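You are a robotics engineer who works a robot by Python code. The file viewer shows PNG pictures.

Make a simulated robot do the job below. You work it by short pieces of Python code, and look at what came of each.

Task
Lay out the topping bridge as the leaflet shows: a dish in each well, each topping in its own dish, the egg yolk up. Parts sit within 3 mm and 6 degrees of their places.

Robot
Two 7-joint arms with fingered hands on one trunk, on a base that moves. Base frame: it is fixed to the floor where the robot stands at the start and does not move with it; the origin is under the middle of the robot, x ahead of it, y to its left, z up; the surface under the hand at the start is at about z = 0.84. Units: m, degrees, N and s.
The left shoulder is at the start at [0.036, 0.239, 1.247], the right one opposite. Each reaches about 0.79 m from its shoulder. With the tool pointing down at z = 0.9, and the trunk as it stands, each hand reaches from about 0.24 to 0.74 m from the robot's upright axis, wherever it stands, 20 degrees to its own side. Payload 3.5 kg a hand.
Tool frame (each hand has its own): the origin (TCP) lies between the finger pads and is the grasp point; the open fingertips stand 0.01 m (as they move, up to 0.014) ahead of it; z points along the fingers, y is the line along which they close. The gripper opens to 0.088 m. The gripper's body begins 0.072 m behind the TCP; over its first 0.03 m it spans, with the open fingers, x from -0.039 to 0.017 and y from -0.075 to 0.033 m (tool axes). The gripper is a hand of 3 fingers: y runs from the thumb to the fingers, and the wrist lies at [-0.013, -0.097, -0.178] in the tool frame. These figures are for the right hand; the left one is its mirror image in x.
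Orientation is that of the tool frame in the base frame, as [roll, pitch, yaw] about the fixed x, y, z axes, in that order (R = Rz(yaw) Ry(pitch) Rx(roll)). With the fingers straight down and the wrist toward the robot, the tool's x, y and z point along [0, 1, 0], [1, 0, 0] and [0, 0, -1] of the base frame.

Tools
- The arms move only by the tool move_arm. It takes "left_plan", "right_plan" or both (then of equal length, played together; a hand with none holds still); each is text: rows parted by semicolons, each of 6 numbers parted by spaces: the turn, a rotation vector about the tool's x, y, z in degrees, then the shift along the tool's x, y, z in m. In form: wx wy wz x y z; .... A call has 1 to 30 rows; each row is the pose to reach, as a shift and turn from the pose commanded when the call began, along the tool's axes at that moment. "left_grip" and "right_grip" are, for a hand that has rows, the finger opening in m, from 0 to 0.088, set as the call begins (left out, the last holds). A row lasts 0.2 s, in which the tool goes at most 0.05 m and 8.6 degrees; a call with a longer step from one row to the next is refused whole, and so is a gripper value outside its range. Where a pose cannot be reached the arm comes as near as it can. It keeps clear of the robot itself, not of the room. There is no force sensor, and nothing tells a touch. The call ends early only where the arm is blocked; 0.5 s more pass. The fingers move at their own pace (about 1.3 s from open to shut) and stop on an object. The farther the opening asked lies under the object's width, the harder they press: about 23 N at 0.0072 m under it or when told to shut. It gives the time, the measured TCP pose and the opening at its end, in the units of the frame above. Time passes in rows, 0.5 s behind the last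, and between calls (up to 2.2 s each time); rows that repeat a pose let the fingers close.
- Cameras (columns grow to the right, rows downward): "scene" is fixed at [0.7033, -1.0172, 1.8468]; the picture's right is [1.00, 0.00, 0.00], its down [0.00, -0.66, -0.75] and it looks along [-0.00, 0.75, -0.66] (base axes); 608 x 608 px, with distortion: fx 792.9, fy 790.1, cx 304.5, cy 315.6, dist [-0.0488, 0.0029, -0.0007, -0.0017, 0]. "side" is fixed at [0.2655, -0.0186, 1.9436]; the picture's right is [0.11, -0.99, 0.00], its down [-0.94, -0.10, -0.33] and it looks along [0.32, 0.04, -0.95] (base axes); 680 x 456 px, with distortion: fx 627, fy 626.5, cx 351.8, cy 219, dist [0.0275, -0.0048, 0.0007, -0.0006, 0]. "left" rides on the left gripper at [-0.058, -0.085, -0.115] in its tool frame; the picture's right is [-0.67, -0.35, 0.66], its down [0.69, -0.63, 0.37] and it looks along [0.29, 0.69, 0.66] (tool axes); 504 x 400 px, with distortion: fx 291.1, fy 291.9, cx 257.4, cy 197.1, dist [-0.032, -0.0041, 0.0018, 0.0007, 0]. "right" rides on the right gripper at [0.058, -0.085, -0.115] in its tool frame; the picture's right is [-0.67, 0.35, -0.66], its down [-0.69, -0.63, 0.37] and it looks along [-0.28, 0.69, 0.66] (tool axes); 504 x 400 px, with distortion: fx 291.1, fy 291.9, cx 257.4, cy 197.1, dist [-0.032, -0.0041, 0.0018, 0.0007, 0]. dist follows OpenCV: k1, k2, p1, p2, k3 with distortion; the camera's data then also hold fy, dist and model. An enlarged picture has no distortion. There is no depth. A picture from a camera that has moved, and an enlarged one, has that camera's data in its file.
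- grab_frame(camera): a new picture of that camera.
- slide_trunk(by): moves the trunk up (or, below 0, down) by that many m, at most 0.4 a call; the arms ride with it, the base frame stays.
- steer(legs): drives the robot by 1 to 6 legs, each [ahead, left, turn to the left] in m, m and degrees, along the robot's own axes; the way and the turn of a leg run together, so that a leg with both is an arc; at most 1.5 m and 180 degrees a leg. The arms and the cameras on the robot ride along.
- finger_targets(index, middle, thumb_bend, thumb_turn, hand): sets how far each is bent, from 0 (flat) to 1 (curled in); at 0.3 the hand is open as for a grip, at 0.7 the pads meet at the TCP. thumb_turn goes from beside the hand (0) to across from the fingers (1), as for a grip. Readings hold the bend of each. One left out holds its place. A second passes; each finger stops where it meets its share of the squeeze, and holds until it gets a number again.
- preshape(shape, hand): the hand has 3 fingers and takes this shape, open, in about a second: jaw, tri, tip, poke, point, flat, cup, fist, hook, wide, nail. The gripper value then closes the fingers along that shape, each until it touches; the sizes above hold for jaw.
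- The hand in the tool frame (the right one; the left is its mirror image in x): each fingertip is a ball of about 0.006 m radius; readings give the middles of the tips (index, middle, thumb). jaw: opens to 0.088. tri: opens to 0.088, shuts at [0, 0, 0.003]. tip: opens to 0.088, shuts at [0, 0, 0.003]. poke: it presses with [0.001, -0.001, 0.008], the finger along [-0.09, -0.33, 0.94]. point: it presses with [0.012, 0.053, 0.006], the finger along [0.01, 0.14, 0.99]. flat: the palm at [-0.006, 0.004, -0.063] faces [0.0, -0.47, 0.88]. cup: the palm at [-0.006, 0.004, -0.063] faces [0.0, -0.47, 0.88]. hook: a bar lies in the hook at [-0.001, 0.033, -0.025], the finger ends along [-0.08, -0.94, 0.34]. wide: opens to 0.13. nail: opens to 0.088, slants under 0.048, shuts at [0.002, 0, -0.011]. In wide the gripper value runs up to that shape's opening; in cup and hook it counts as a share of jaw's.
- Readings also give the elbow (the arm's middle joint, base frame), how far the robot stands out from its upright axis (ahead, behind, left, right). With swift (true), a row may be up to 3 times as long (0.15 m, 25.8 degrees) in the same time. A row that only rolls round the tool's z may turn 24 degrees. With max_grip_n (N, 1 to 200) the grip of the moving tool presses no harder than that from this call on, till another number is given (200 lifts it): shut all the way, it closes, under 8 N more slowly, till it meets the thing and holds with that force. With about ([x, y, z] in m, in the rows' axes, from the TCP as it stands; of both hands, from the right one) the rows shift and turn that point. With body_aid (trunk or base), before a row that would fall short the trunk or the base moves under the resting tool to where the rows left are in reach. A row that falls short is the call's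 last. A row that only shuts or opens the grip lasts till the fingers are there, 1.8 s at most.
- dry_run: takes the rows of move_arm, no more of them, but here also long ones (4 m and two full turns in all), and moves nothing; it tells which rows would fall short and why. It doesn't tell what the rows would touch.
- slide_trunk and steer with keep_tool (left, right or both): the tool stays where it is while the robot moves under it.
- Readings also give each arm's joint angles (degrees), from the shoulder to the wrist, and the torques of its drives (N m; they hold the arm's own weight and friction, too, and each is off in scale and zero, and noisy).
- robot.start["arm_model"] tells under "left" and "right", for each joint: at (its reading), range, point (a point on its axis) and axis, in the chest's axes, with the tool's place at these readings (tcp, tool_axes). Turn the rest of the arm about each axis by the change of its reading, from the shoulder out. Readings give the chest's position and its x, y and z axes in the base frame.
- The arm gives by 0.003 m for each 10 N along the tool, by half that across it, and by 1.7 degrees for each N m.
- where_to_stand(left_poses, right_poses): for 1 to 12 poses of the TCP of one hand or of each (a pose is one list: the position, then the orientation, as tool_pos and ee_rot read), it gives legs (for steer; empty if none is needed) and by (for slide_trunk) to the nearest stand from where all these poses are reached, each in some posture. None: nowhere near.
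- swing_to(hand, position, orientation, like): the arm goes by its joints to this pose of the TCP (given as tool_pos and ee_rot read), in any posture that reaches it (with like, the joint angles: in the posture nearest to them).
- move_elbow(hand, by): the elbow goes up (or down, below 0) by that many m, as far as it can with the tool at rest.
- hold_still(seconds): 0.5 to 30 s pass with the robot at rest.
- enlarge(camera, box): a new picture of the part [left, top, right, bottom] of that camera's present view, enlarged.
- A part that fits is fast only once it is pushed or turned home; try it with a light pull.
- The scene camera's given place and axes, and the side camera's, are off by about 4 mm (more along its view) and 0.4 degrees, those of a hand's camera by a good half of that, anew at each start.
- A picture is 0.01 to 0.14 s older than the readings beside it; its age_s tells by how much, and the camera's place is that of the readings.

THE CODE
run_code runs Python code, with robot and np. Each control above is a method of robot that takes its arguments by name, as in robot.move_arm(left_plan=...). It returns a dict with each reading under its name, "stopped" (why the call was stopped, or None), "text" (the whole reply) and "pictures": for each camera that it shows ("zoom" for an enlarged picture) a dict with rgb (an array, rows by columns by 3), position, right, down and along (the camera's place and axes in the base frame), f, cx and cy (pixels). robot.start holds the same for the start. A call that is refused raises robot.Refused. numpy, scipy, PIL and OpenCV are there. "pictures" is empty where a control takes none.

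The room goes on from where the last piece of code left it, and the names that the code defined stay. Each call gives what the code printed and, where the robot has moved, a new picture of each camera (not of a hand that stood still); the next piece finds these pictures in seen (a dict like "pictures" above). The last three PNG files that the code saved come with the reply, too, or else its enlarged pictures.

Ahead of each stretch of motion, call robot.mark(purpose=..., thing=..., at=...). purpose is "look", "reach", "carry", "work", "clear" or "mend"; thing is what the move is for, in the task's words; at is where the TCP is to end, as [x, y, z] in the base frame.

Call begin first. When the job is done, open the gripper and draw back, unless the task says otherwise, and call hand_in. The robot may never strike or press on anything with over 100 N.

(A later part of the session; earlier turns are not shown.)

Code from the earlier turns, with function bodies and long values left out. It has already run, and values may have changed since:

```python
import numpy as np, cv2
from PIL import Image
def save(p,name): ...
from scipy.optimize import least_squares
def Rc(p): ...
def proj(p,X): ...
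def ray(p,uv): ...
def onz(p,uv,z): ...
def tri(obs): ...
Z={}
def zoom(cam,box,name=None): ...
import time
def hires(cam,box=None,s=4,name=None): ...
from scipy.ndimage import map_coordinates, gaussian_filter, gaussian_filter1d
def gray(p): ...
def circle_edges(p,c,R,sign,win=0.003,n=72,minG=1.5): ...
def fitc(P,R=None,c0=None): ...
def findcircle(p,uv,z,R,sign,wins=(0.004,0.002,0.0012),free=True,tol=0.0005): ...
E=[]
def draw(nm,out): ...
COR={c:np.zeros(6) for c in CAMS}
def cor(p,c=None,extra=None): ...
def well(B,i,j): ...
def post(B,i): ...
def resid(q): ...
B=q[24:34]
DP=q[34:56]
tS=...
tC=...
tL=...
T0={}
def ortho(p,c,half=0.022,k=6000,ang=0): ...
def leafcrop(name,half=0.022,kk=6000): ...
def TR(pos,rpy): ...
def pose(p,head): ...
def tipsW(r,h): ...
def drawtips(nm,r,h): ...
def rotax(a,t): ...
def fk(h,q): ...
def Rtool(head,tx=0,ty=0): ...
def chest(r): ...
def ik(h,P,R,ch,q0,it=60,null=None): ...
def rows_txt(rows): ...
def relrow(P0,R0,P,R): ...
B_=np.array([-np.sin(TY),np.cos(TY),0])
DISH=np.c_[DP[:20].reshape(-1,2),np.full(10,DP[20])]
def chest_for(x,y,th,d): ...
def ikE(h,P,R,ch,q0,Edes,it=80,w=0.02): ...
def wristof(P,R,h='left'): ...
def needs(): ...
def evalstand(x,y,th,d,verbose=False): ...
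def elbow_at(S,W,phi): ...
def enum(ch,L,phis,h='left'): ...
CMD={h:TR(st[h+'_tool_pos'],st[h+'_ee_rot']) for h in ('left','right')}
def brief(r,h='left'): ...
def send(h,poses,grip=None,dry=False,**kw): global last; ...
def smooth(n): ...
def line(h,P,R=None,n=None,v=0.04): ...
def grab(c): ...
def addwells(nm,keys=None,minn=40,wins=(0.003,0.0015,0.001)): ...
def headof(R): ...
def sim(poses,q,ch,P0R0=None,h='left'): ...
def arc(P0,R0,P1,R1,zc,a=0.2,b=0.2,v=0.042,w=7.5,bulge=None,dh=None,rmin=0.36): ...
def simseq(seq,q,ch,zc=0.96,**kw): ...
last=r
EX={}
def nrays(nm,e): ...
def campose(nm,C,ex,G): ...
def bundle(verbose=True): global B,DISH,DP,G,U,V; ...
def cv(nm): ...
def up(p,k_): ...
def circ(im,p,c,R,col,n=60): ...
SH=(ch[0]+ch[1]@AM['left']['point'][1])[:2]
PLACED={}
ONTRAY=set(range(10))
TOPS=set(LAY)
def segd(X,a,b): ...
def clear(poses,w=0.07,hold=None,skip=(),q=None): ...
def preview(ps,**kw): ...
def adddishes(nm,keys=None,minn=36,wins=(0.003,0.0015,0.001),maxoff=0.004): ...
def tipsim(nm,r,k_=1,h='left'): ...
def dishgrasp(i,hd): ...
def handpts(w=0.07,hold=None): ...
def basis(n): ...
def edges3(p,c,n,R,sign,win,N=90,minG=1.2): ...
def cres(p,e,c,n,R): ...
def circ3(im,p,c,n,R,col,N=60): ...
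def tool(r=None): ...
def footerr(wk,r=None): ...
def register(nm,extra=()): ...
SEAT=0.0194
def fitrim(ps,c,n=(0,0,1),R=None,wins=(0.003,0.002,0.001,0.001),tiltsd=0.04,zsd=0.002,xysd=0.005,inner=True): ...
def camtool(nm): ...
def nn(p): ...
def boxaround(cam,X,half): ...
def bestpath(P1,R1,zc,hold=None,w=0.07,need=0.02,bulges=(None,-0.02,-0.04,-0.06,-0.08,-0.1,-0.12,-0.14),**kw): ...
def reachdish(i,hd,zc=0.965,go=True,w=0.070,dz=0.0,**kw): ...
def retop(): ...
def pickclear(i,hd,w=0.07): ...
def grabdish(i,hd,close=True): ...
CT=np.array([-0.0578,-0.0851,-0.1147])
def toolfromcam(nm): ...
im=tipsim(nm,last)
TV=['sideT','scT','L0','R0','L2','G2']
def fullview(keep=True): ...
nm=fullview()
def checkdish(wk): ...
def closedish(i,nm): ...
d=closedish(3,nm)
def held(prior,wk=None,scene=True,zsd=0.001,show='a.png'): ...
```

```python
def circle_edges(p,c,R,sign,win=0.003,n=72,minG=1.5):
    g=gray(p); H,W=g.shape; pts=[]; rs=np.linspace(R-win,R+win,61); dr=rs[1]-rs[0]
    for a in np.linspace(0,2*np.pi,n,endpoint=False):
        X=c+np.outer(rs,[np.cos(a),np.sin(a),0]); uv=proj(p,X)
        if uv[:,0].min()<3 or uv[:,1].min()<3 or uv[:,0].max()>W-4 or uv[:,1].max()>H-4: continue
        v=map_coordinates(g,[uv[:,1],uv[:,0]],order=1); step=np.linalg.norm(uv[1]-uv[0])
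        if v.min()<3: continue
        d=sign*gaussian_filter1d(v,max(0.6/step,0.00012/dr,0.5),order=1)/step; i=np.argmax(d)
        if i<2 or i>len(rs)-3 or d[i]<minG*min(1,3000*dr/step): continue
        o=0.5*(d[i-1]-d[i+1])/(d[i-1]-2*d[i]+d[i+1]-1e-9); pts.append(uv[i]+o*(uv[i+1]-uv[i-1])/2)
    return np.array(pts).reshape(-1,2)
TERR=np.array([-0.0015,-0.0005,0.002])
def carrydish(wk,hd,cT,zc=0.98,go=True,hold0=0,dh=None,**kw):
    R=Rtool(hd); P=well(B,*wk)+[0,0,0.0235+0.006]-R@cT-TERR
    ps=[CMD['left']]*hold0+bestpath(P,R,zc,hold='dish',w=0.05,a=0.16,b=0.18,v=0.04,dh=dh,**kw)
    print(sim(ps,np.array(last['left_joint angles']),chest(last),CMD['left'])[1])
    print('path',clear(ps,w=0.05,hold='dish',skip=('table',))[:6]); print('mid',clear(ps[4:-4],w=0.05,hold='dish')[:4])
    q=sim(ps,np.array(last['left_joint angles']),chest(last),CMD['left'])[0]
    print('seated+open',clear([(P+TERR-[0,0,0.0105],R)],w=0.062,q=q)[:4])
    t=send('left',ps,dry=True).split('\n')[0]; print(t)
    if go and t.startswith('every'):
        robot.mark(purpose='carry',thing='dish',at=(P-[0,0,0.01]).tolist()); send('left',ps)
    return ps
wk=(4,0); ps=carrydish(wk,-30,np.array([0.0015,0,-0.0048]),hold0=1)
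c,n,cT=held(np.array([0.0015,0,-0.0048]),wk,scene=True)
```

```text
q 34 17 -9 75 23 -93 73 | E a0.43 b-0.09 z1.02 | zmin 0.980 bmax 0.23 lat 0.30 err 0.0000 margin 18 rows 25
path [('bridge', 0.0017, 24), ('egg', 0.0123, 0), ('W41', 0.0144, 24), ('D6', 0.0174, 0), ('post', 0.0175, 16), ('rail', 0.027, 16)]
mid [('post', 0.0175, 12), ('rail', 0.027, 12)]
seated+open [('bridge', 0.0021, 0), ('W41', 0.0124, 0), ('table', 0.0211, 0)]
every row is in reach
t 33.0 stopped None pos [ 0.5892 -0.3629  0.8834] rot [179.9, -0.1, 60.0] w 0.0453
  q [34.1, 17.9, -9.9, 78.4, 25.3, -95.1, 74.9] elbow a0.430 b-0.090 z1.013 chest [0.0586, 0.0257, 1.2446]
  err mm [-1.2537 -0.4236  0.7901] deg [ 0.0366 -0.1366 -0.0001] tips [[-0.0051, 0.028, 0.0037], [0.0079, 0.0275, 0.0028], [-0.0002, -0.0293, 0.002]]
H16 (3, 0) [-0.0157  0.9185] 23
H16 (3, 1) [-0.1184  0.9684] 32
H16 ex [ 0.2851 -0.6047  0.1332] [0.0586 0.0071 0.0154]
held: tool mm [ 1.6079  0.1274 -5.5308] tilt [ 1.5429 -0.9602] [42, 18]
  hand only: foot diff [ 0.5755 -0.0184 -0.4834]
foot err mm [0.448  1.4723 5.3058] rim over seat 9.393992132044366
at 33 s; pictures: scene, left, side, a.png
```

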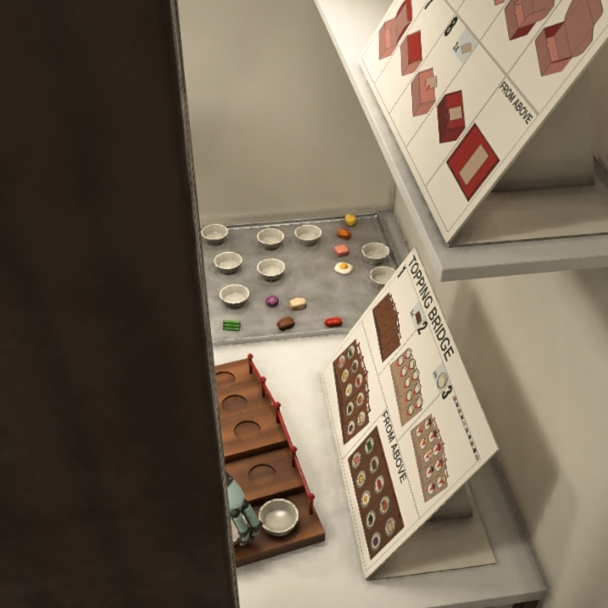

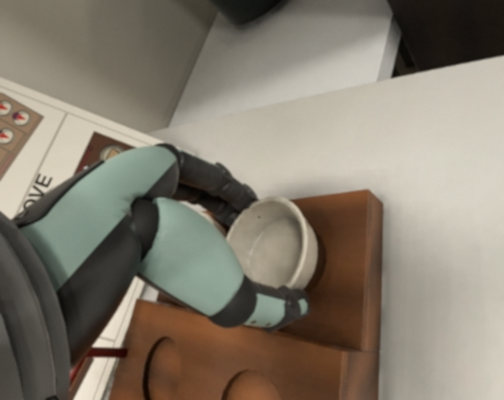

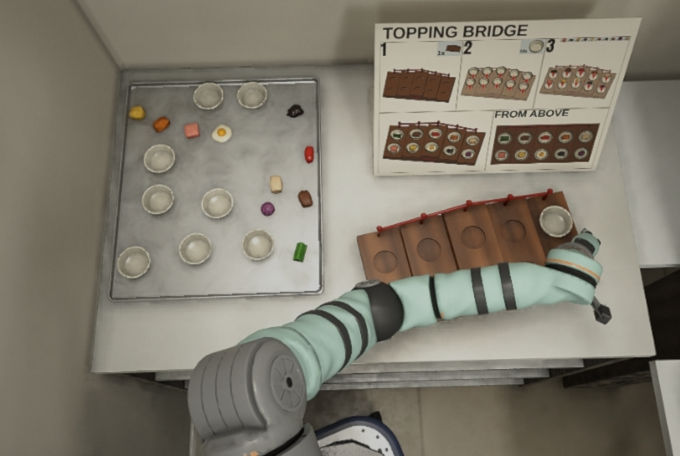

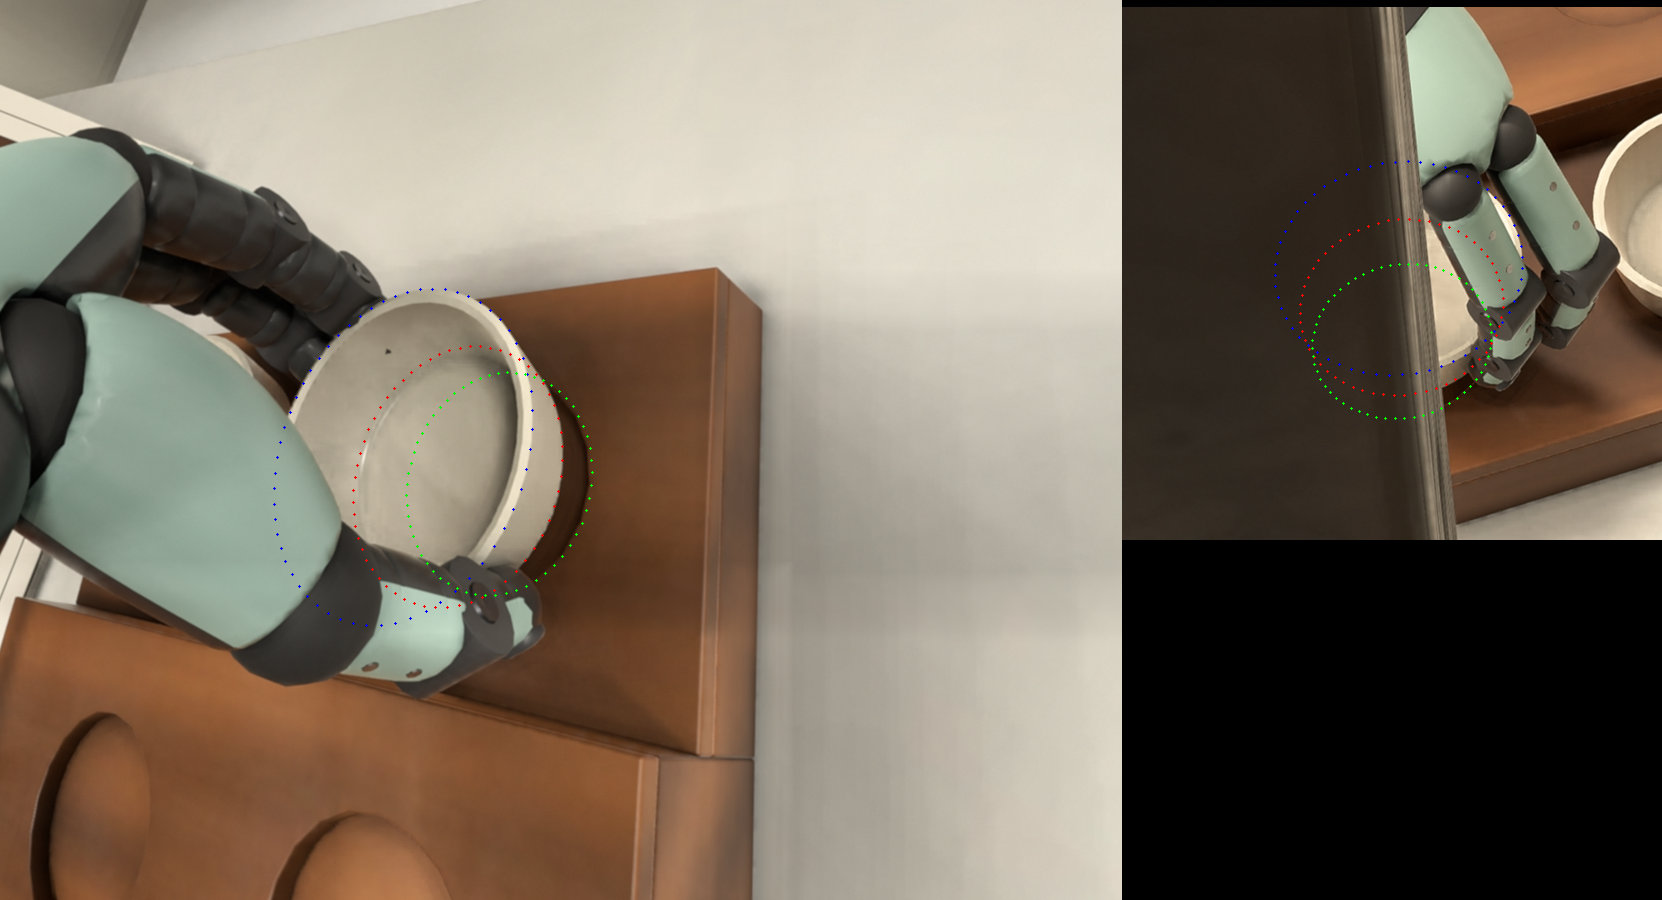

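```python
def woodok(p,c,e,R):
    if len(e)==0: return e
    X=onz(p,e,c[2]); d=X-c; d/=np.linalg.norm(d,axis=1,keepdims=True); ok=np.ones(len(e),bool); im=p['rgb'].astype(float); H,W=im.shape[:2]
    for s in (-0.0012,0.0012):
        uv=np.round(proj(p,X+d*s)).astype(int); col=im[uv[:,1].clip(0,H-1),uv[:,0].clip(0,W-1)]
        ok&=(col[:,0]>1.55*col[:,2]+1)
    return e[ok]
def addwells(nm,keys=None,minn=10,wins=(0.002,0.001)):
    p=cv(nm)
    for k in keys:
        c0=well(B,*k); c=c0.copy()
        if (c-p['position'])@p['along']<0.05: continue
        for w in wins:
            e=woodok(p,c,circle_edges(p,c,B[7],1,w,n=100,minG=1.0),B[7])
            if len(e)<minn: break
            X=onz(p,e,c[2]); f=lambda q:np.r_[np.linalg.norm(X[:,:2]-q,axis=1)-B[7],(q-c0[:2])*0.2]
            s=least_squares(f,c[:2],loss='cauchy',f_scale=0.0002); c=np.r_[s.x,c[2]]; res=f(s.x)[:-2]
        else:
            e=e[abs(res)<0.0004]
            if len(e)>=minn and np.linalg.norm(c-c0)<0.0025: print(' ',nm,k,(c-c0)[:2]*1000,len(e)); E.append((nm,('w',)+k,e))
def held(prior,wk=None,scene=True,zsd=0.001,show='a.png',nm=None):
    if nm is None: nm=nn('H'); hires('left',[130,100,504,400],3,nm)
    if wk is not None: addwells(nm,keys=[(i,j) for i in range(5) for j in range(2) if (i,j) not in PLACED and abs(i-wk[0])<=2])
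    else: adddishes(nm,minn=22,wins=(0.004,0.002,0.001))
    extra=[]
    for k,c in PLACED.items():
        p=cv(nm)
        if (c-p['position'])@p['along']<0.06: continue
        r_=findcircle(p,proj(p,c)[0],c[2],DP[21],-1,wins=(0.002,0.001),free=False,tol=0.0003)
        if r_ is not None and len(r_[2])>=28 and np.linalg.norm(r_[0]-c)<0.0025: extra.append((('p',c),r_[2])); print('  placed',k,(r_[0]-c)[:2]*1000,len(r_[2]))
    register(nm,extra); P,R=toolfromcam(nm); vs=[nm]
    if scene:
        sn=nn('sc'); hires('scene',boxaround('scene',P,45),6,sn); vs.append(sn)
    c,n,inl=fitrim([cv(v) for v in vs],P+R@prior,zsd=zsd)
    print('held: tool mm',R.T@(c-P)*1000,'tilt',np.degrees(n[:2]),[len(i) for i in inl])
    if scene:
        c1,n1,_=fitrim([cv(nm)],P+R@prior,zsd=zsd); print('  hand only: foot diff',((c1-.0235*n1)-(c-.0235*n))*1000)
    ims=[]
    for v in vs:
        p=cv(v); im=p['rgb'].copy(); circ3(im,p,c,n,0.029,(0,0,255)); circ3(im,p,c-n*0.0166,n,0.024,(255,0,0))
        if wk is not None: circ(im,p,well(B,*wk),B[7],(0,255,0))
        ims.append(im if v==nm else np.pad(im,((0,900-im.shape[0]),(0,0),(0,0))))
    if show: Image.fromarray(np.hstack(ims)).save(show)
    if wk is not None: print('foot err mm',(c-0.0235*n-well(B,*wk))*1000,'rim over seat',(c[2]-well(B,*wk)[2]-SEAT)*1000)
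    return c,n,R.T@(c-P)
def insert(wk,c,n,cT,scene=False,wopen=0.062):
    e=c-0.0235*n-well(B,*wk); e[:2]=0.7*e[:2]+0.3*(c-well(B,*wk))[:2]; dz=c[2]-well(B,*wk)[2]-SEAT+0.0005
    P0,R0=CMD['left']; lat=np.array([-e[0],-e[1],0])*0.9
    ps=[(P0+lat*a-[0,0,dz*b],R0) for a,b in ((0.8,0.12),(1,0.4),(1,0.75),(1,1))]
    send('left',ps)
    c,n,cT2=held(cT,wk,scene=scene,zsd=0.0015)
    ok=abs(c[2]-well(B,*wk)[2]-SEAT)<0.0016 and np.linalg.norm(n[:2])<0.05
    print('seated',ok)
    if ok:
        robot.mark(purpose='clear',thing='dish',at=(CMD['left'][0]+[0,0,0.06]).tolist())
        send('left',[CMD['left']],grip=wopen)
        c,n,cT2=held(cT2,wk,scene=scene,zsd=0.0015); PLACED[wk]=np.r_[c[:2],well(B,*wk)[2]+SEAT]
    return ok
E[:]=[x for x in E if x[0]!='H16']
c,n,cT=held(np.array([0.0015,0,-0.0052]),wk,scene=False,nm='H16')
insert(wk,c,n,cT)
```

```text
H16 (3, 0) [0.0916 0.0823] 32
  H16 (3, 1) [-0.008   0.0354] 46
  H16 (4, 0) [0.5751 0.4189] 30
H16 ex [ 0.5245 -0.8975 -0.5104] [0.0598 0.0446 0.0788]
held: tool mm [ 1.5342  0.1638 -5.4077] tilt [ 1.4138 -1.0997] [40]
foot err mm [0.0656 1.223  5.4616] rim over seat 9.550064017142285
t 34.1 stopped None pos [ 0.589  -0.3645  0.8745] rot [179.9, -0.1, 60.0] w 0.0453
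  q [34.2, 17.8, -10.6, 76.7, 24.3, -93.0, 74.9] elbow a0.429 b-0.092 z1.012 chest [0.0586, 0.0258, 1.2446]
  err mm [-1.2381 -1.0447  1.9402] deg [ 0.0366 -0.1366 -0.0001] tips [[-0.0051, 0.028, 0.0037], [0.0079, 0.0275, 0.0028], [-0.0002, -0.0293, 0.002]]
  H18 (3, 0) [-2.1452  0.0179] 29
  H18 (3, 1) [-2.3878  0.2156] 29
H18 ex [-0.9235 -0.7393  0.5553] [ 0.095  -0.0239  0.0613]
held: tool mm [ 1.1849 -0.5431 -5.8962] tilt [ 1.7418 -1.1796] [42]
foot err mm [-0.993  -0.5762 -2.8786] rim over seat 1.2055738980068786
seated True
t 35.3 stopped None pos [ 0.589  -0.3644  0.8747] rot [179.9, -0.1, 60.0] w 0.062
  q [34.2, 17.8, -10.6, 76.7, 24.3, -93.0, 74.9] elbow a0.429 b-0.091 z1.014 chest [0.0586, 0.0258, 1.2446]
  err mm [-1.2381 -0.9447  2.1402] deg [ 0.0366 -0.1366 -0.0001] tips [[-0.0052, 0.0363, 0.0044], [0.0093, 0.0371, 0.0026], [-0.0002, -0.0376, 0.002]]
  H19 (3, 0) [-2.0172 -0.0362] 29
  H19 (3, 1) [-2.1897  0.2392] 31
H19 ex [-0.8747 -0.6583  0.546 ] [ 0.0929 -0.0139  0.0625]
held: tool mm [ 1.1257  0.4143 -4.3474] tilt [ 0.0879 -0.0779] [51]
foot err mm [ 0.4477 -1.491  -4.2828] rim over seat -0.18286586483987066
at 35 s; pictures: scene, left, side, a.png
```

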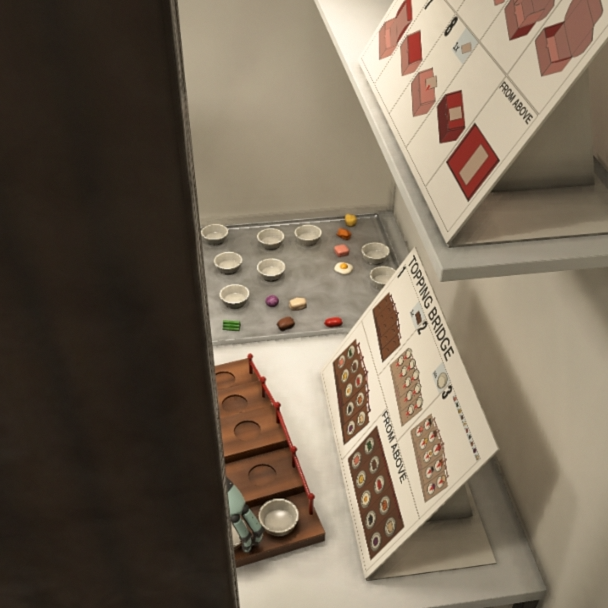

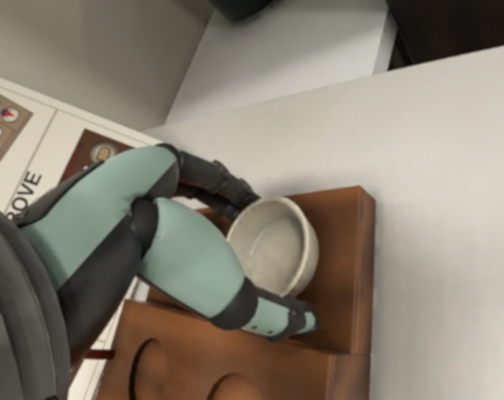

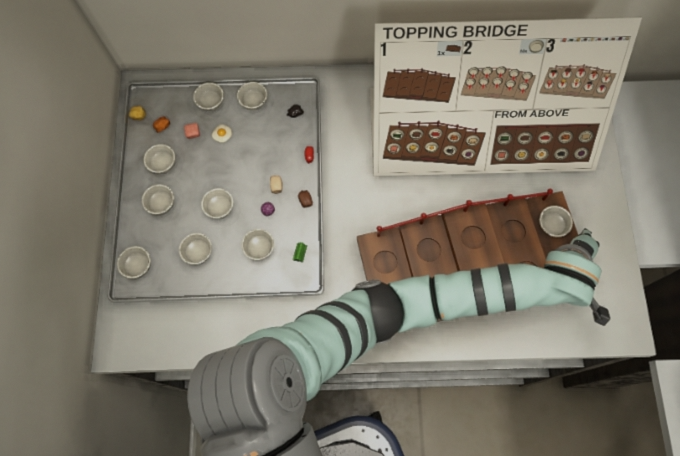

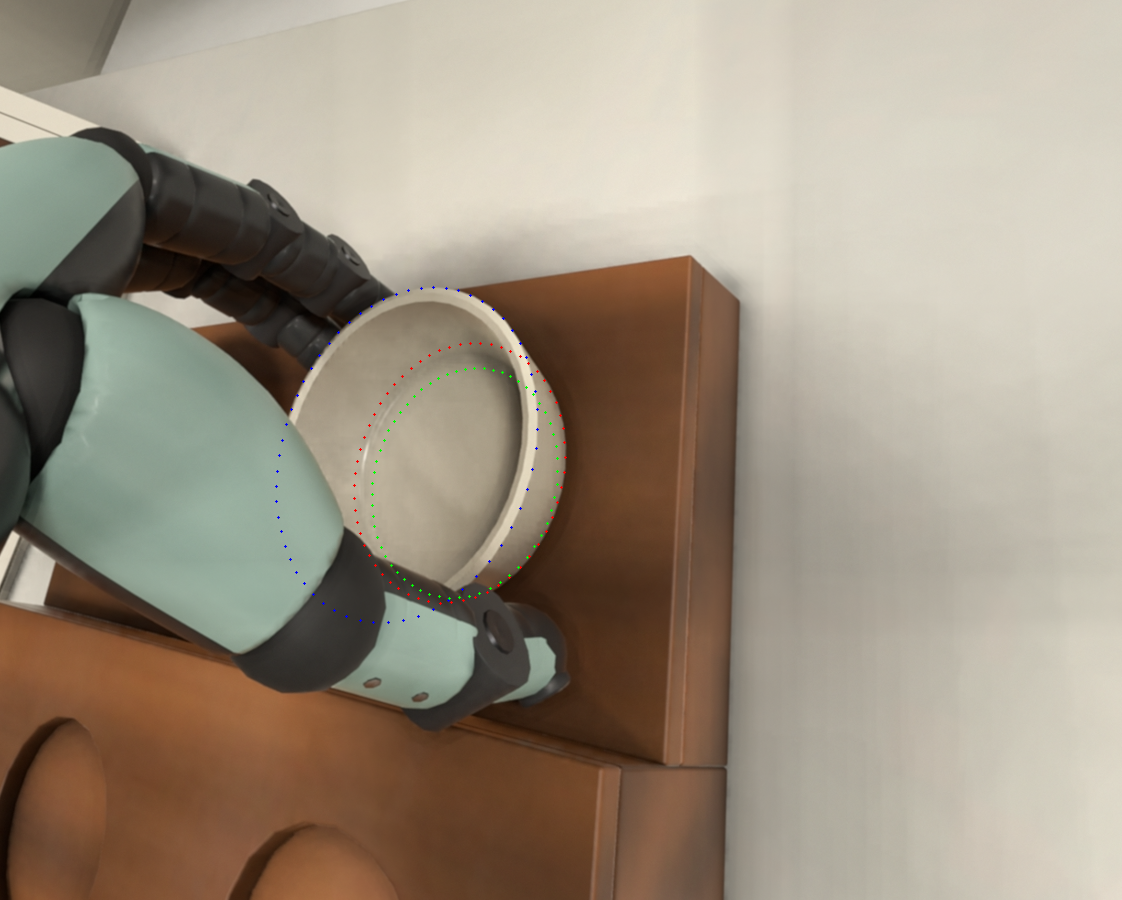

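```python
E[:]=[x for x in E if x[0] not in('H18','H19','H14')]
ps=reachdish(1,8,zc=0.972,w=0.066)
nm=fullview(); PLACED[(4,0)]=checkdish((4,0)); PLACED[(4,1)]=checkdish((4,1))
P,R=toolfromcam(nm); print('dish in tool',R.T@(DISH[1]-P)*1000)
im=tipsim(nm,last); circ(im,cv(nm),DISH[1],0.029,(0,0,255)); Image.fromarray(im).save('a.png')
```

```text
q -6 44 53 60 44 -67 30 | E a0.50 b0.17 z1.05 | zmin 0.979 bmax 0.18 lat 0.31 err 0.0000 margin 26 rows 24
ends [('W40', 0.0027, 0), ('bridge', 0.0034, 0), ('table', 0.0095, 23), ('W41', 0.0135, 0), ('wallB', 0.0222, 23), ('leaflet', 0.0227, 13)]
mid [('leaflet', 0.0227, 9)]
every row is in reach
t 41.0 stopped None pos [0.861  0.245  0.8635] rot [-180.0, 0.0, 97.9] w 0.0661
  q [-6.4, 43.9, 54.3, 62.1, 43.8, -68.3, 30.1] elbow a0.505 b0.166 z1.043 chest [0.0583, 0.0293, 1.2454]
  err mm [ 0.7907 -1.1849  0.9947] deg [-0.   0.  -0.1] tips [[-0.0051, 0.0378, 0.0043], [0.0091, 0.0389, 0.0026], [-0.0004, -0.0404, 0.0017]]
G20 0 [-1.8759 -0.2075] 47
G20 1 [-1.9703 -0.1311] 41
G20 ex [-0.6203 -0.9835  0.8145] [ 0.1223  0.0021 -0.0359]
dish (4, 0) side: off mm [ 0.5922 -1.3907] R 0.02897 72
dish (4, 1) side: off mm [ 0.702  -0.6116] R 0.02895 72
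dish in tool [ 2.1515  0.0083 -3.7591]
at 41 s; pictures: scene, left, side, a.png
```

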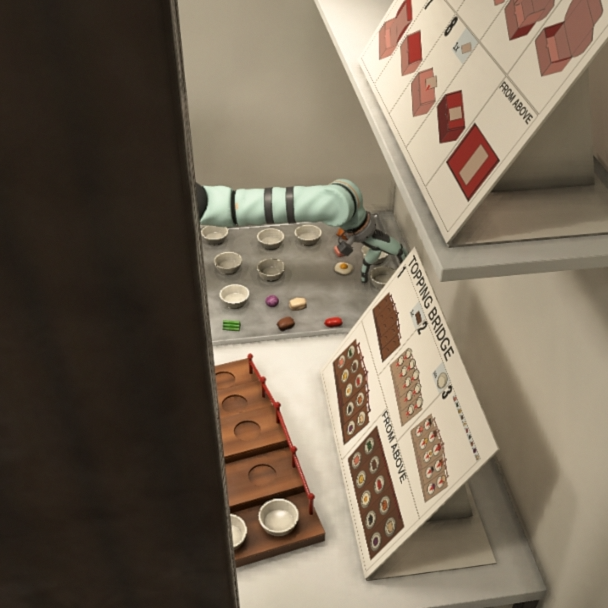

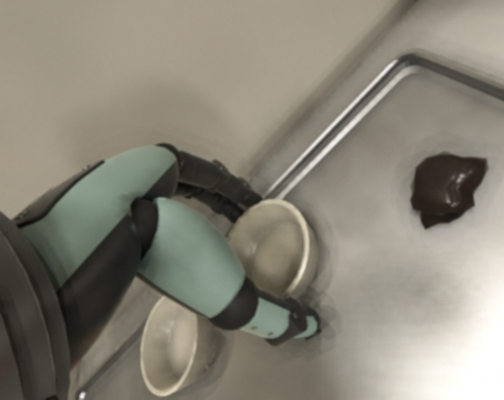

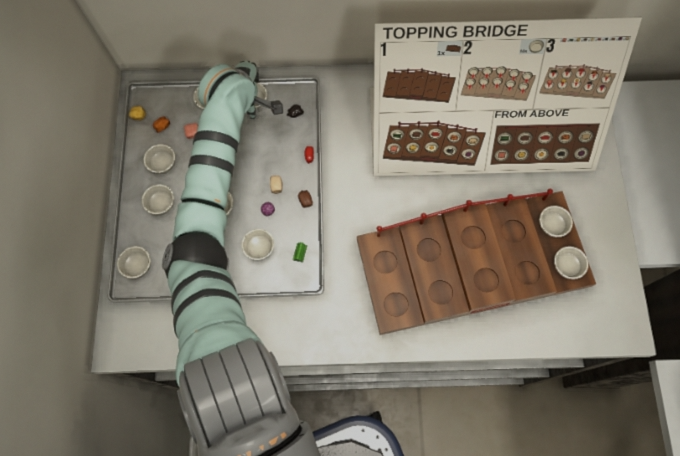

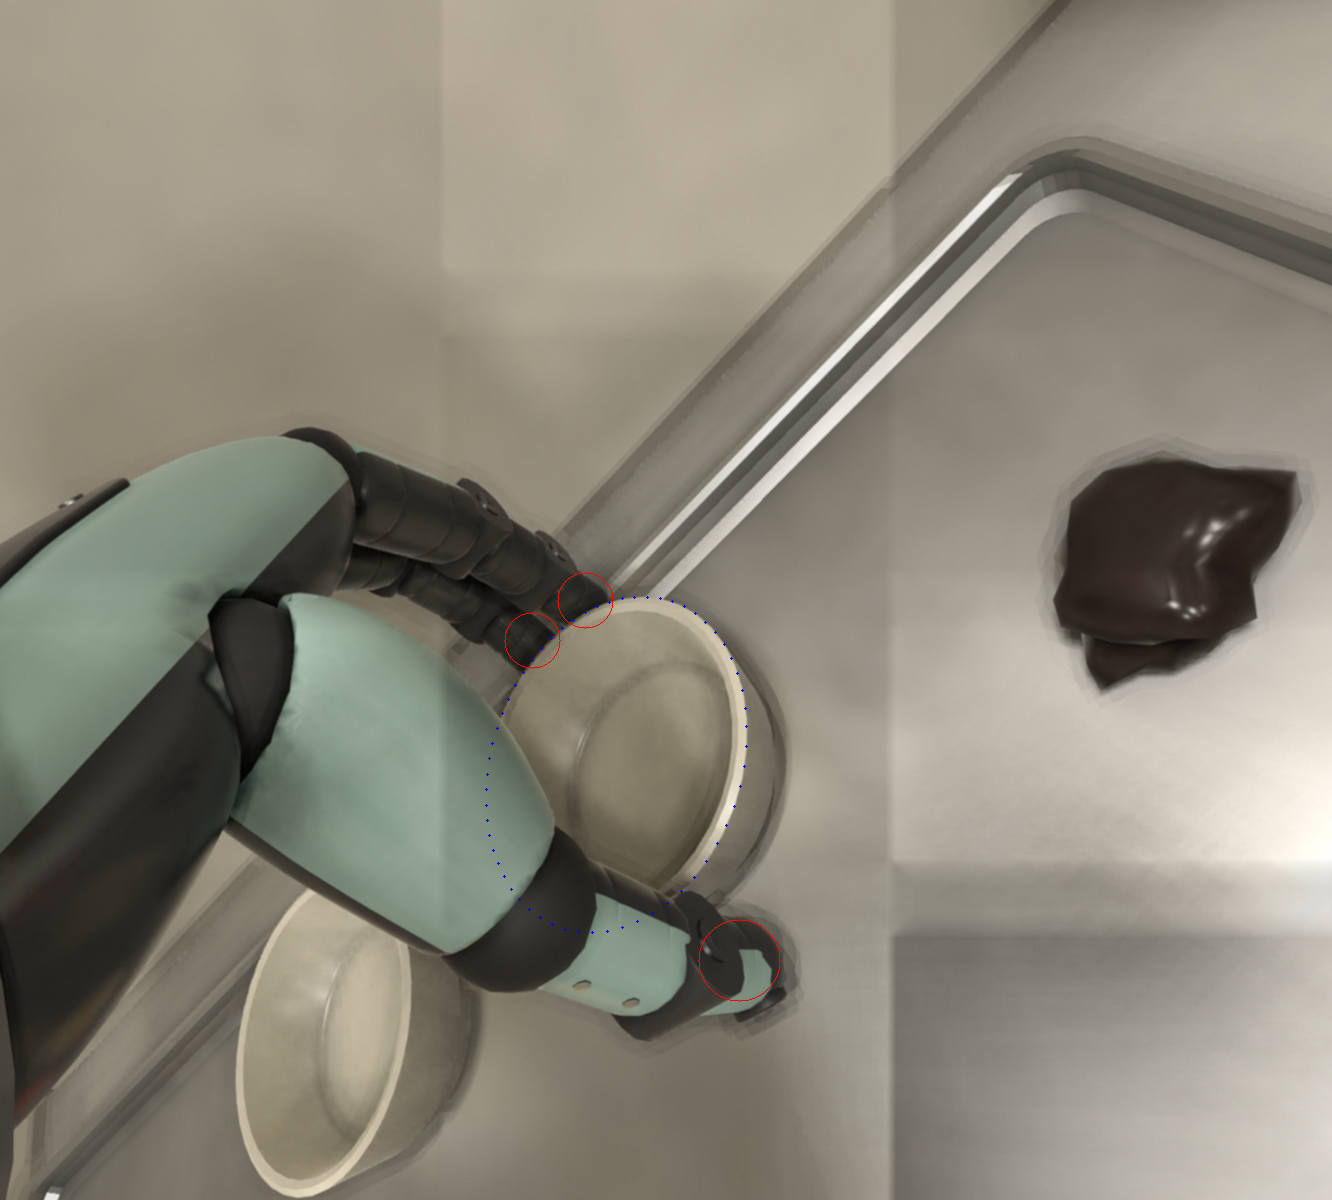

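```python
def rebundle():
    global CT
    old={k:c-well(B,*k) for k,c in PLACED.items()}
    bundle(False); retop()
    for k in PLACED: PLACED[k]=well(B,*k)+old[k]
    print('left',COR['left'][:3]*1000,np.degrees(COR['left'][3:]),'B',B[:7],'rim',DP[20])
rebundle(); print({k:np.round(v[:3]*1000,1) for k,v in EX.items()})
def bestpath(P1,R1,zc,hold=None,w=0.07,bulges=(None,-0.02,-0.04,-0.06,-0.08,-0.1,-0.12,-0.14,-0.16,-0.18),**kw):
    for bg in bulges:
        ps=arc(*CMD['left'],P1,R1,zc,bulge=bg,**kw)
        cl=dict((k,d) for k,d,_ in clear(ps,w=w,hold=hold))
        if cl.get('leaflet',1)>=0.028: break
    return ps
def closedish(i,nm):
    P,R=toolfromcam(nm); d=R.T@(DISH[i]-P); print('dish in tool mm',d*1000)
    corr=R@np.array([d[0]-0.0013,d[1]-0.0,0]); P0,R0=CMD['left']
    if np.linalg.norm(corr)<0.0015: ps=[(P0,R0)]
    else: ps=[(P0+corr,R0)]*3
    send('left',ps,grip=0.0,max_grip_n=8); ONTRAY.discard(i); return d
d=closedish(1,nm)
pr=np.array([0.0015,0,d[2]-0.0015])
wk=(3,0); ps=carrydish(wk,-30,pr,zc=0.985,go=False)
```

```text
left [ 0.7535 -0.47   -0.8284] [0.0203 0.3742 0.0078] B [ 0.5747 -0.2025  0.3415  0.078   0.0779  0.8597  0.018 ] rim 0.8672940169790967
{'L0': array([0.3, 0.1, 0.3]), 'L1': array([-0.9,  0. , -0.5]), 'R0': array([0.3, 0.3, 0.3]), 'R1': array([-0.3, -0.2, -0.3]), 'L2': array([ 0.5,  0.5, -0.3]), 'H1': array([ 0.3,  0.9, -0.2]), 'H2': array([-0.3,  0.2,  0. ]), 'H3': array([-0.3, -0. ,  0.2]), 'H4': array([ 0. , -0.2,  0.5]), 'G11': array([ 0.5, -0.9, -0.3]), 'G12': array([ 0.4, -0.4, -0.1]), 'H14': array([-0. ,  0.3,  0.1]), 'H16': array([ 0.4, -0.7, -0.5]), 'H18': array([-0.9, -0.7,  0.6]), 'H19': array([-0.9, -0.7,  0.5]), 'G20': array([-0.4, -0.5,  0.5])}
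dish in tool mm [ 1.5551  0.493  -3.6087]
t 42.3 stopped None pos [0.8611 0.245  0.8633] rot [-180.0, 0.0, 97.9] w 0.0499
  q [-6.4, 44.0, 54.3, 62.0, 43.8, -68.2, 30.1] elbow a0.504 b0.167 z1.044 chest [0.0583, 0.0293, 1.2454]
  err mm [ 0.8907 -1.1849  0.7947] deg [-0.   0.  -0.1] tips [[-0.0055, 0.0305, 0.004], [0.0099, 0.0302, 0.0029], [-0.0013, -0.0311, 0.0032]]
q 22 19 -7 99 30 -107 78 | E a0.43 b-0.03 z0.99 | zmin 0.972 bmax 0.18 lat 0.32 err 0.0000 margin 20 rows 23
path [('bridge', 0.0014, 22), ('W40', 0.0227, 22), ('wallB', 0.0286, 1), ('D0', 0.0289, 0)]
mid []
seated+open [('bridge', 0.0019, 0), ('W40', 0.0162, 0)]
every row is in reach
at 42 s; pictures: scene, left, side
```

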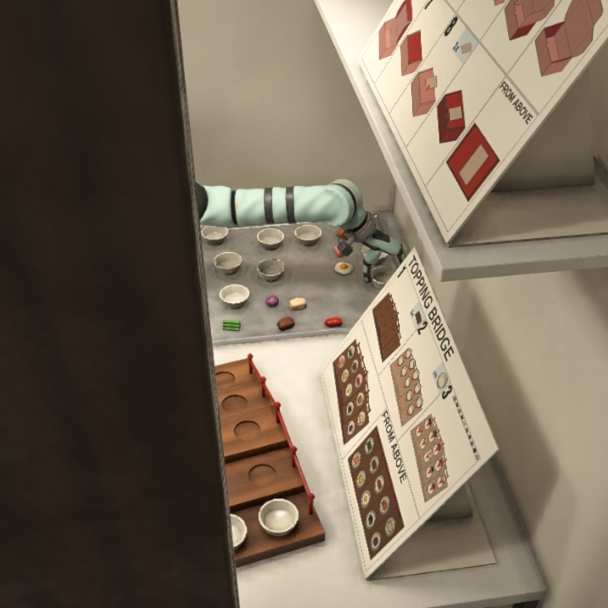

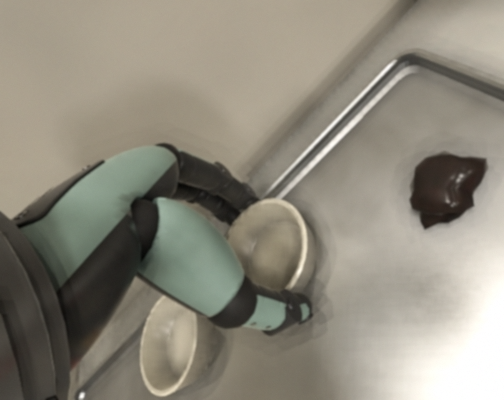

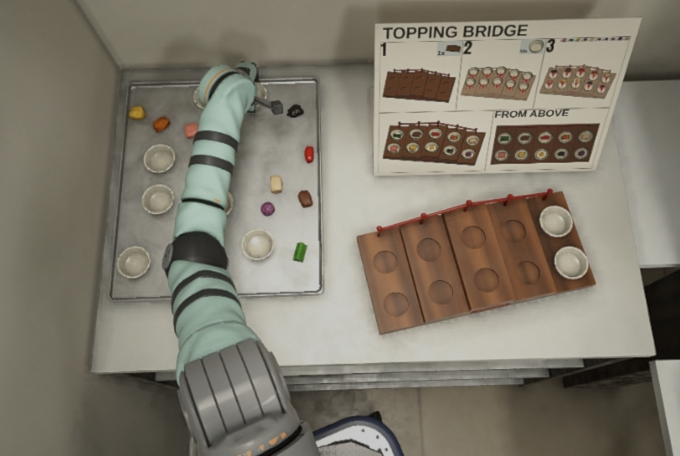

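```python
ps=carrydish(wk,-25,pr,zc=0.98)
c,n,cT=held(pr,wk,scene=False)
```

```text
q 22 16 -7 98 27 -110 82 | E a0.42 b-0.03 z0.98 | zmin 0.969 bmax 0.18 lat 0.30 err 0.0000 margin 20 rows 23
path [('bridge', 0.0014, 22), ('W40', 0.0226, 22), ('post', 0.0281, 15), ('wallB', 0.0286, 1), ('D0', 0.0289, 0)]
mid [('post', 0.0281, 11)]
seated+open [('bridge', 0.0039, 0), ('W40', 0.0187, 0)]
every row is in reach
t 48.0 stopped None pos [ 0.5635 -0.2894  0.9016] rot [179.8, -0.1, 65.1] w 0.0458
  q [22.3, 17.7, -7.7, 100.1, 29.0, -111.5, 83.9] elbow a0.419 b-0.033 z0.986 chest [0.0584, 0.0282, 1.2459]
  err mm [-1.4378  0.4706  1.5249] deg [ 0.0063 -0.2235  0.0998] tips [[-0.0052, 0.0287, 0.0019], [0.0087, 0.0291, 0.0029], [-0.0005, -0.0287, 0.0019]]
  H23 (2, 0) [0.3531 0.8343] 36
  H23 (2, 1) [1.2453 1.4532] 73
  H23 (3, 0) [0.4982 0.2864] 31
  H23 (3, 1) [0.5802 0.2125] 12
  placed (4, 1) [ 0.6652 -0.2917] 47
  placed (4, 0) [ 0.372  -0.0101] 55
H23 ex [0.5613 0.1107 0.8441] [ 0.0306 -0.0209 -0.1116]
held: tool mm [ 0.0274 -2.9673 -6.9939] tilt [-5.3179  2.2429] [27]
foot err mm [-1.1428 -0.2443  7.9191] rim over seat 11.899616345824787
at 48 s; pictures: scene, left, side, a.png
```

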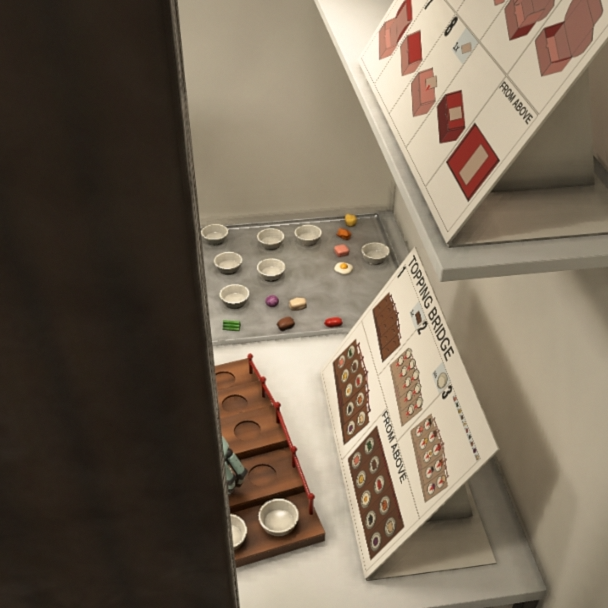

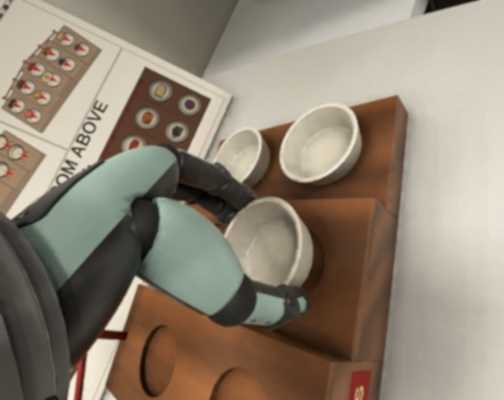

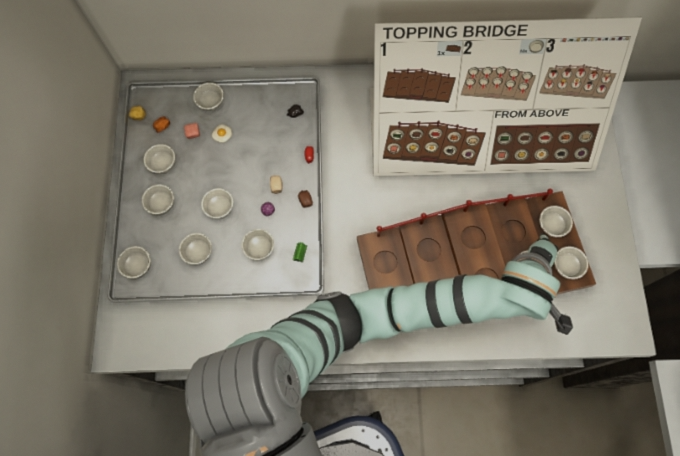

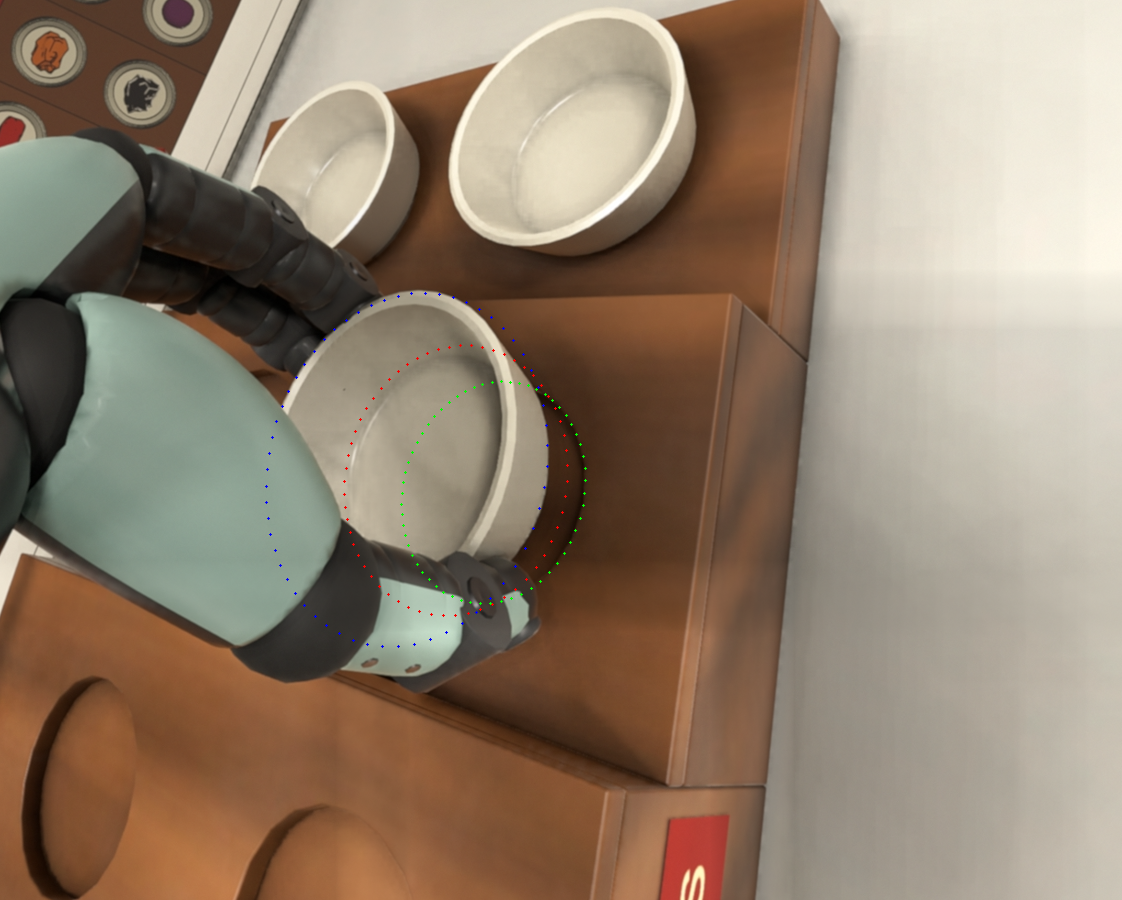

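```python
RIN=0.0263
def fitrim1(ps,q,q00,wins,pri):
    sg=0.00025; R=DP[21]
    for w in wins:
        es=[(p,edges3(p,q[:3],np.r_[q[3:],1],Rr,sn,w,N=72,minG=0.8),Rr) for p in ps for Rr,sn in ((R,-1),(RIN,1))]
        pre=[(p['position'],ray(p,e),Rr) for p,e,Rr in es if len(e)]
        def rr(q):
            n=np.r_[q[3:],1]; n/=np.linalg.norm(n); c=q[:3]
            return np.concatenate([np.linalg.norm(o+v*(((c-o)@n)/(v@n))[:,None]-c,axis=1)-Rr for o,v,Rr in pre])
        def f(q):
            r=rr(q); s=max(w/6,0.00012); r=np.sign(r)*s*np.sqrt(np.log1p((r/s)**2))
            return np.r_[r/sg,(q-q00)/pri]
        q=least_squares(f,q,x_scale=[.001,.001,.001,.03,.03],max_nfev=25).x
    return q,int((abs(rr(q))<0.00025).sum())
def fitrim(ps,c,n=(0,0,1),tiltsd=0.08,zsd=0.002,xysd=0.004,multi=True,**kw):
    q00=np.r_[c,n[0]/n[2],n[1]/n[2]]; pri=np.array([xysd,xysd,zsd,tiltsd,tiltsd]); best=None
    offs=[(0,0)]+([(0.0025*np.cos(a),0.0025*np.sin(a)) for a in np.arange(6)*np.pi/3]+[(0.005*np.cos(a),0.005*np.sin(a)) for a in np.arange(6)*np.pi/3+.5] if multi else [])
    for o in offs:
        q,k=fitrim1(ps,q00+np.r_[o,0,0,0],q00,(0.002,0.0015,0.001,0.0007),pri)
        if best is None or k>best[1]: best=(q,k)
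    q=best[0]; n=np.r_[q[3:],1]; n/=np.linalg.norm(n)
    return q[:3],n,[np.zeros(best[1])]
E[:]=[x for x in E if x[0]!='H23']
t0=time.time(); c,n,cT=held(pr,wk,scene=False,nm='H23'); print(time.time()-t0)
hires('left',[85,55,225,165],6,'leafC'); save(Z['leafC'],'b.png')
```

```text
H23 (2, 0) [-0.2501 -0.0987] 36
  H23 (2, 1) [-0.0418  0.1227] 70
  H23 (3, 0) [ 0.2208 -0.0212] 31
  H23 (3, 1) [-0.2451 -0.1553] 12
  placed (4, 1) [-0.0958 -0.1387] 48
  placed (4, 0) [-0.0348 -0.1009] 71
H23 ex [0.5693 0.1269 0.9334] [ 0.0285 -0.0285 -0.1015]
held: tool mm [ 2.2748  1.9973 -5.8971] tilt [1.3896 0.4106] [81]
foot err mm [1.6031 0.4613 6.6791] rim over seat 10.771540906881455
3.8427534103393555
at 48 s; pictures: a.png, b.png
```

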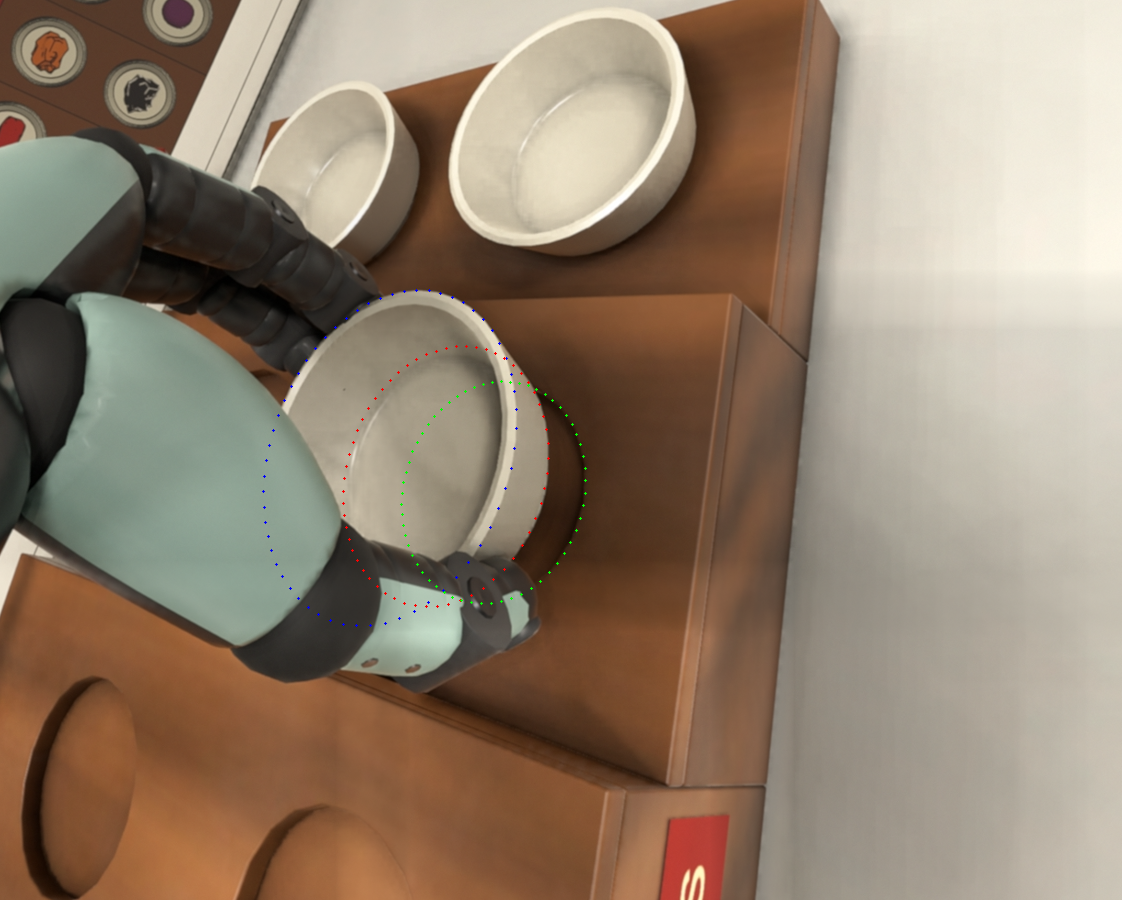

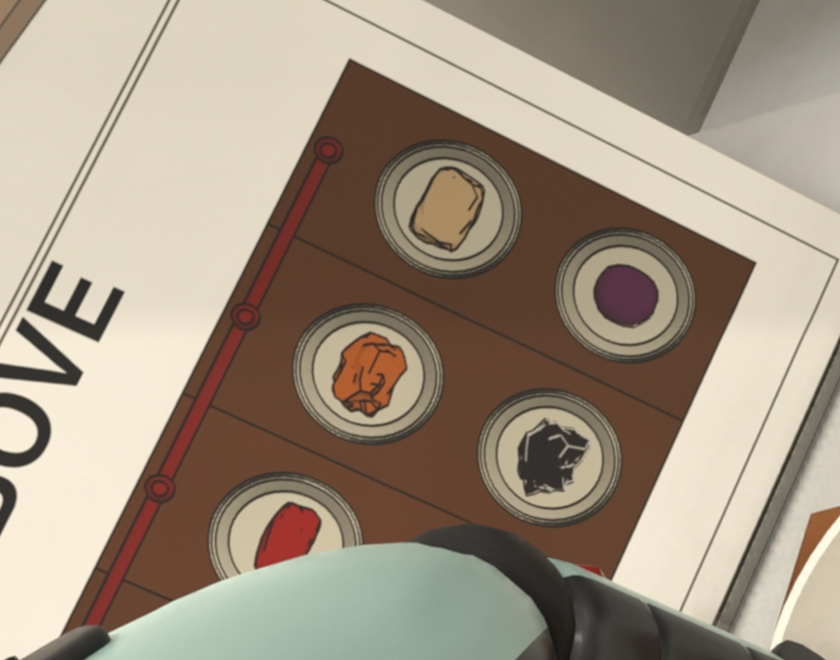

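```python
insert(wk,c,n,cT)
```

```text
t 49.1 stopped None pos [ 0.5623 -0.291   0.8907] rot [179.7, -0.1, 65.1] w 0.0457
  q [21.8, 17.9, -8.7, 98.9, 27.7, -109.1, 83.9] elbow a0.421 b-0.029 z0.984 chest [0.0582, 0.0284, 1.2459]
  err mm [-1.0411 -0.6688  1.8965] deg [-0.0359 -0.3142  0.0997] tips [[-0.0052, 0.0287, 0.0019], [0.0087, 0.0291, 0.0029], [-0.0005, -0.0287, 0.0019]]
  H24 (2, 0) [ 0.9576 -1.0274] 33
  H24 (2, 1) [ 1.7185 -0.5245] 41
  H24 (3, 0) [-1.5845 -1.6925] 19
  placed (4, 1) [ 0.6324 -1.425 ] 48
  placed (4, 0) [ 0.625  -1.1708] 56
H24 ex [-0.6947  1.7479  0.5102] [ 0.097   0.103  -0.1921]
held: tool mm [ 2.0892  1.459  -6.4694] tilt [1.0433 0.0223] [78]
foot err mm [ 0.914   0.3958 -3.3767] rim over seat 0.7193645218926681
seated True
t 50.3 stopped None pos [ 0.5609 -0.2896  0.8898] rot [179.8, -0.1, 65.1] w 0.0617
  q [21.7, 17.9, -8.7, 98.9, 27.7, -109.0, 83.9] elbow a0.421 b-0.029 z0.984 chest [0.0584, 0.0283, 1.2459]
  err mm [-2.4411  0.7312  0.9965] deg [ 0.0063 -0.2235  0.0998] tips [[-0.0053, 0.0369, 0.0036], [0.0109, 0.0376, 0.0024], [-0.0004, -0.0379, 0.0025]]
  H25 (2, 0) [-1.3994 -0.7388] 33
  H25 (2, 1) [-1.1453 -0.3611] 37
  placed (4, 1) [-2.1061  0.1284] 49
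  placed (4, 0) [-1.5788 -0.0013] 50
H25 ex [-0.9141 -0.0996  0.2453] [ 0.0611 -0.0273 -0.0864]
held: tool mm [ 2.5804  3.1106 -5.5241] tilt [-0.1474  0.9167] [89]
foot err mm [ 2.1477  0.0157 -5.3358] rim over seat -1.2388471620626007
at 50 s; pictures: scene, left, side, a.png
```

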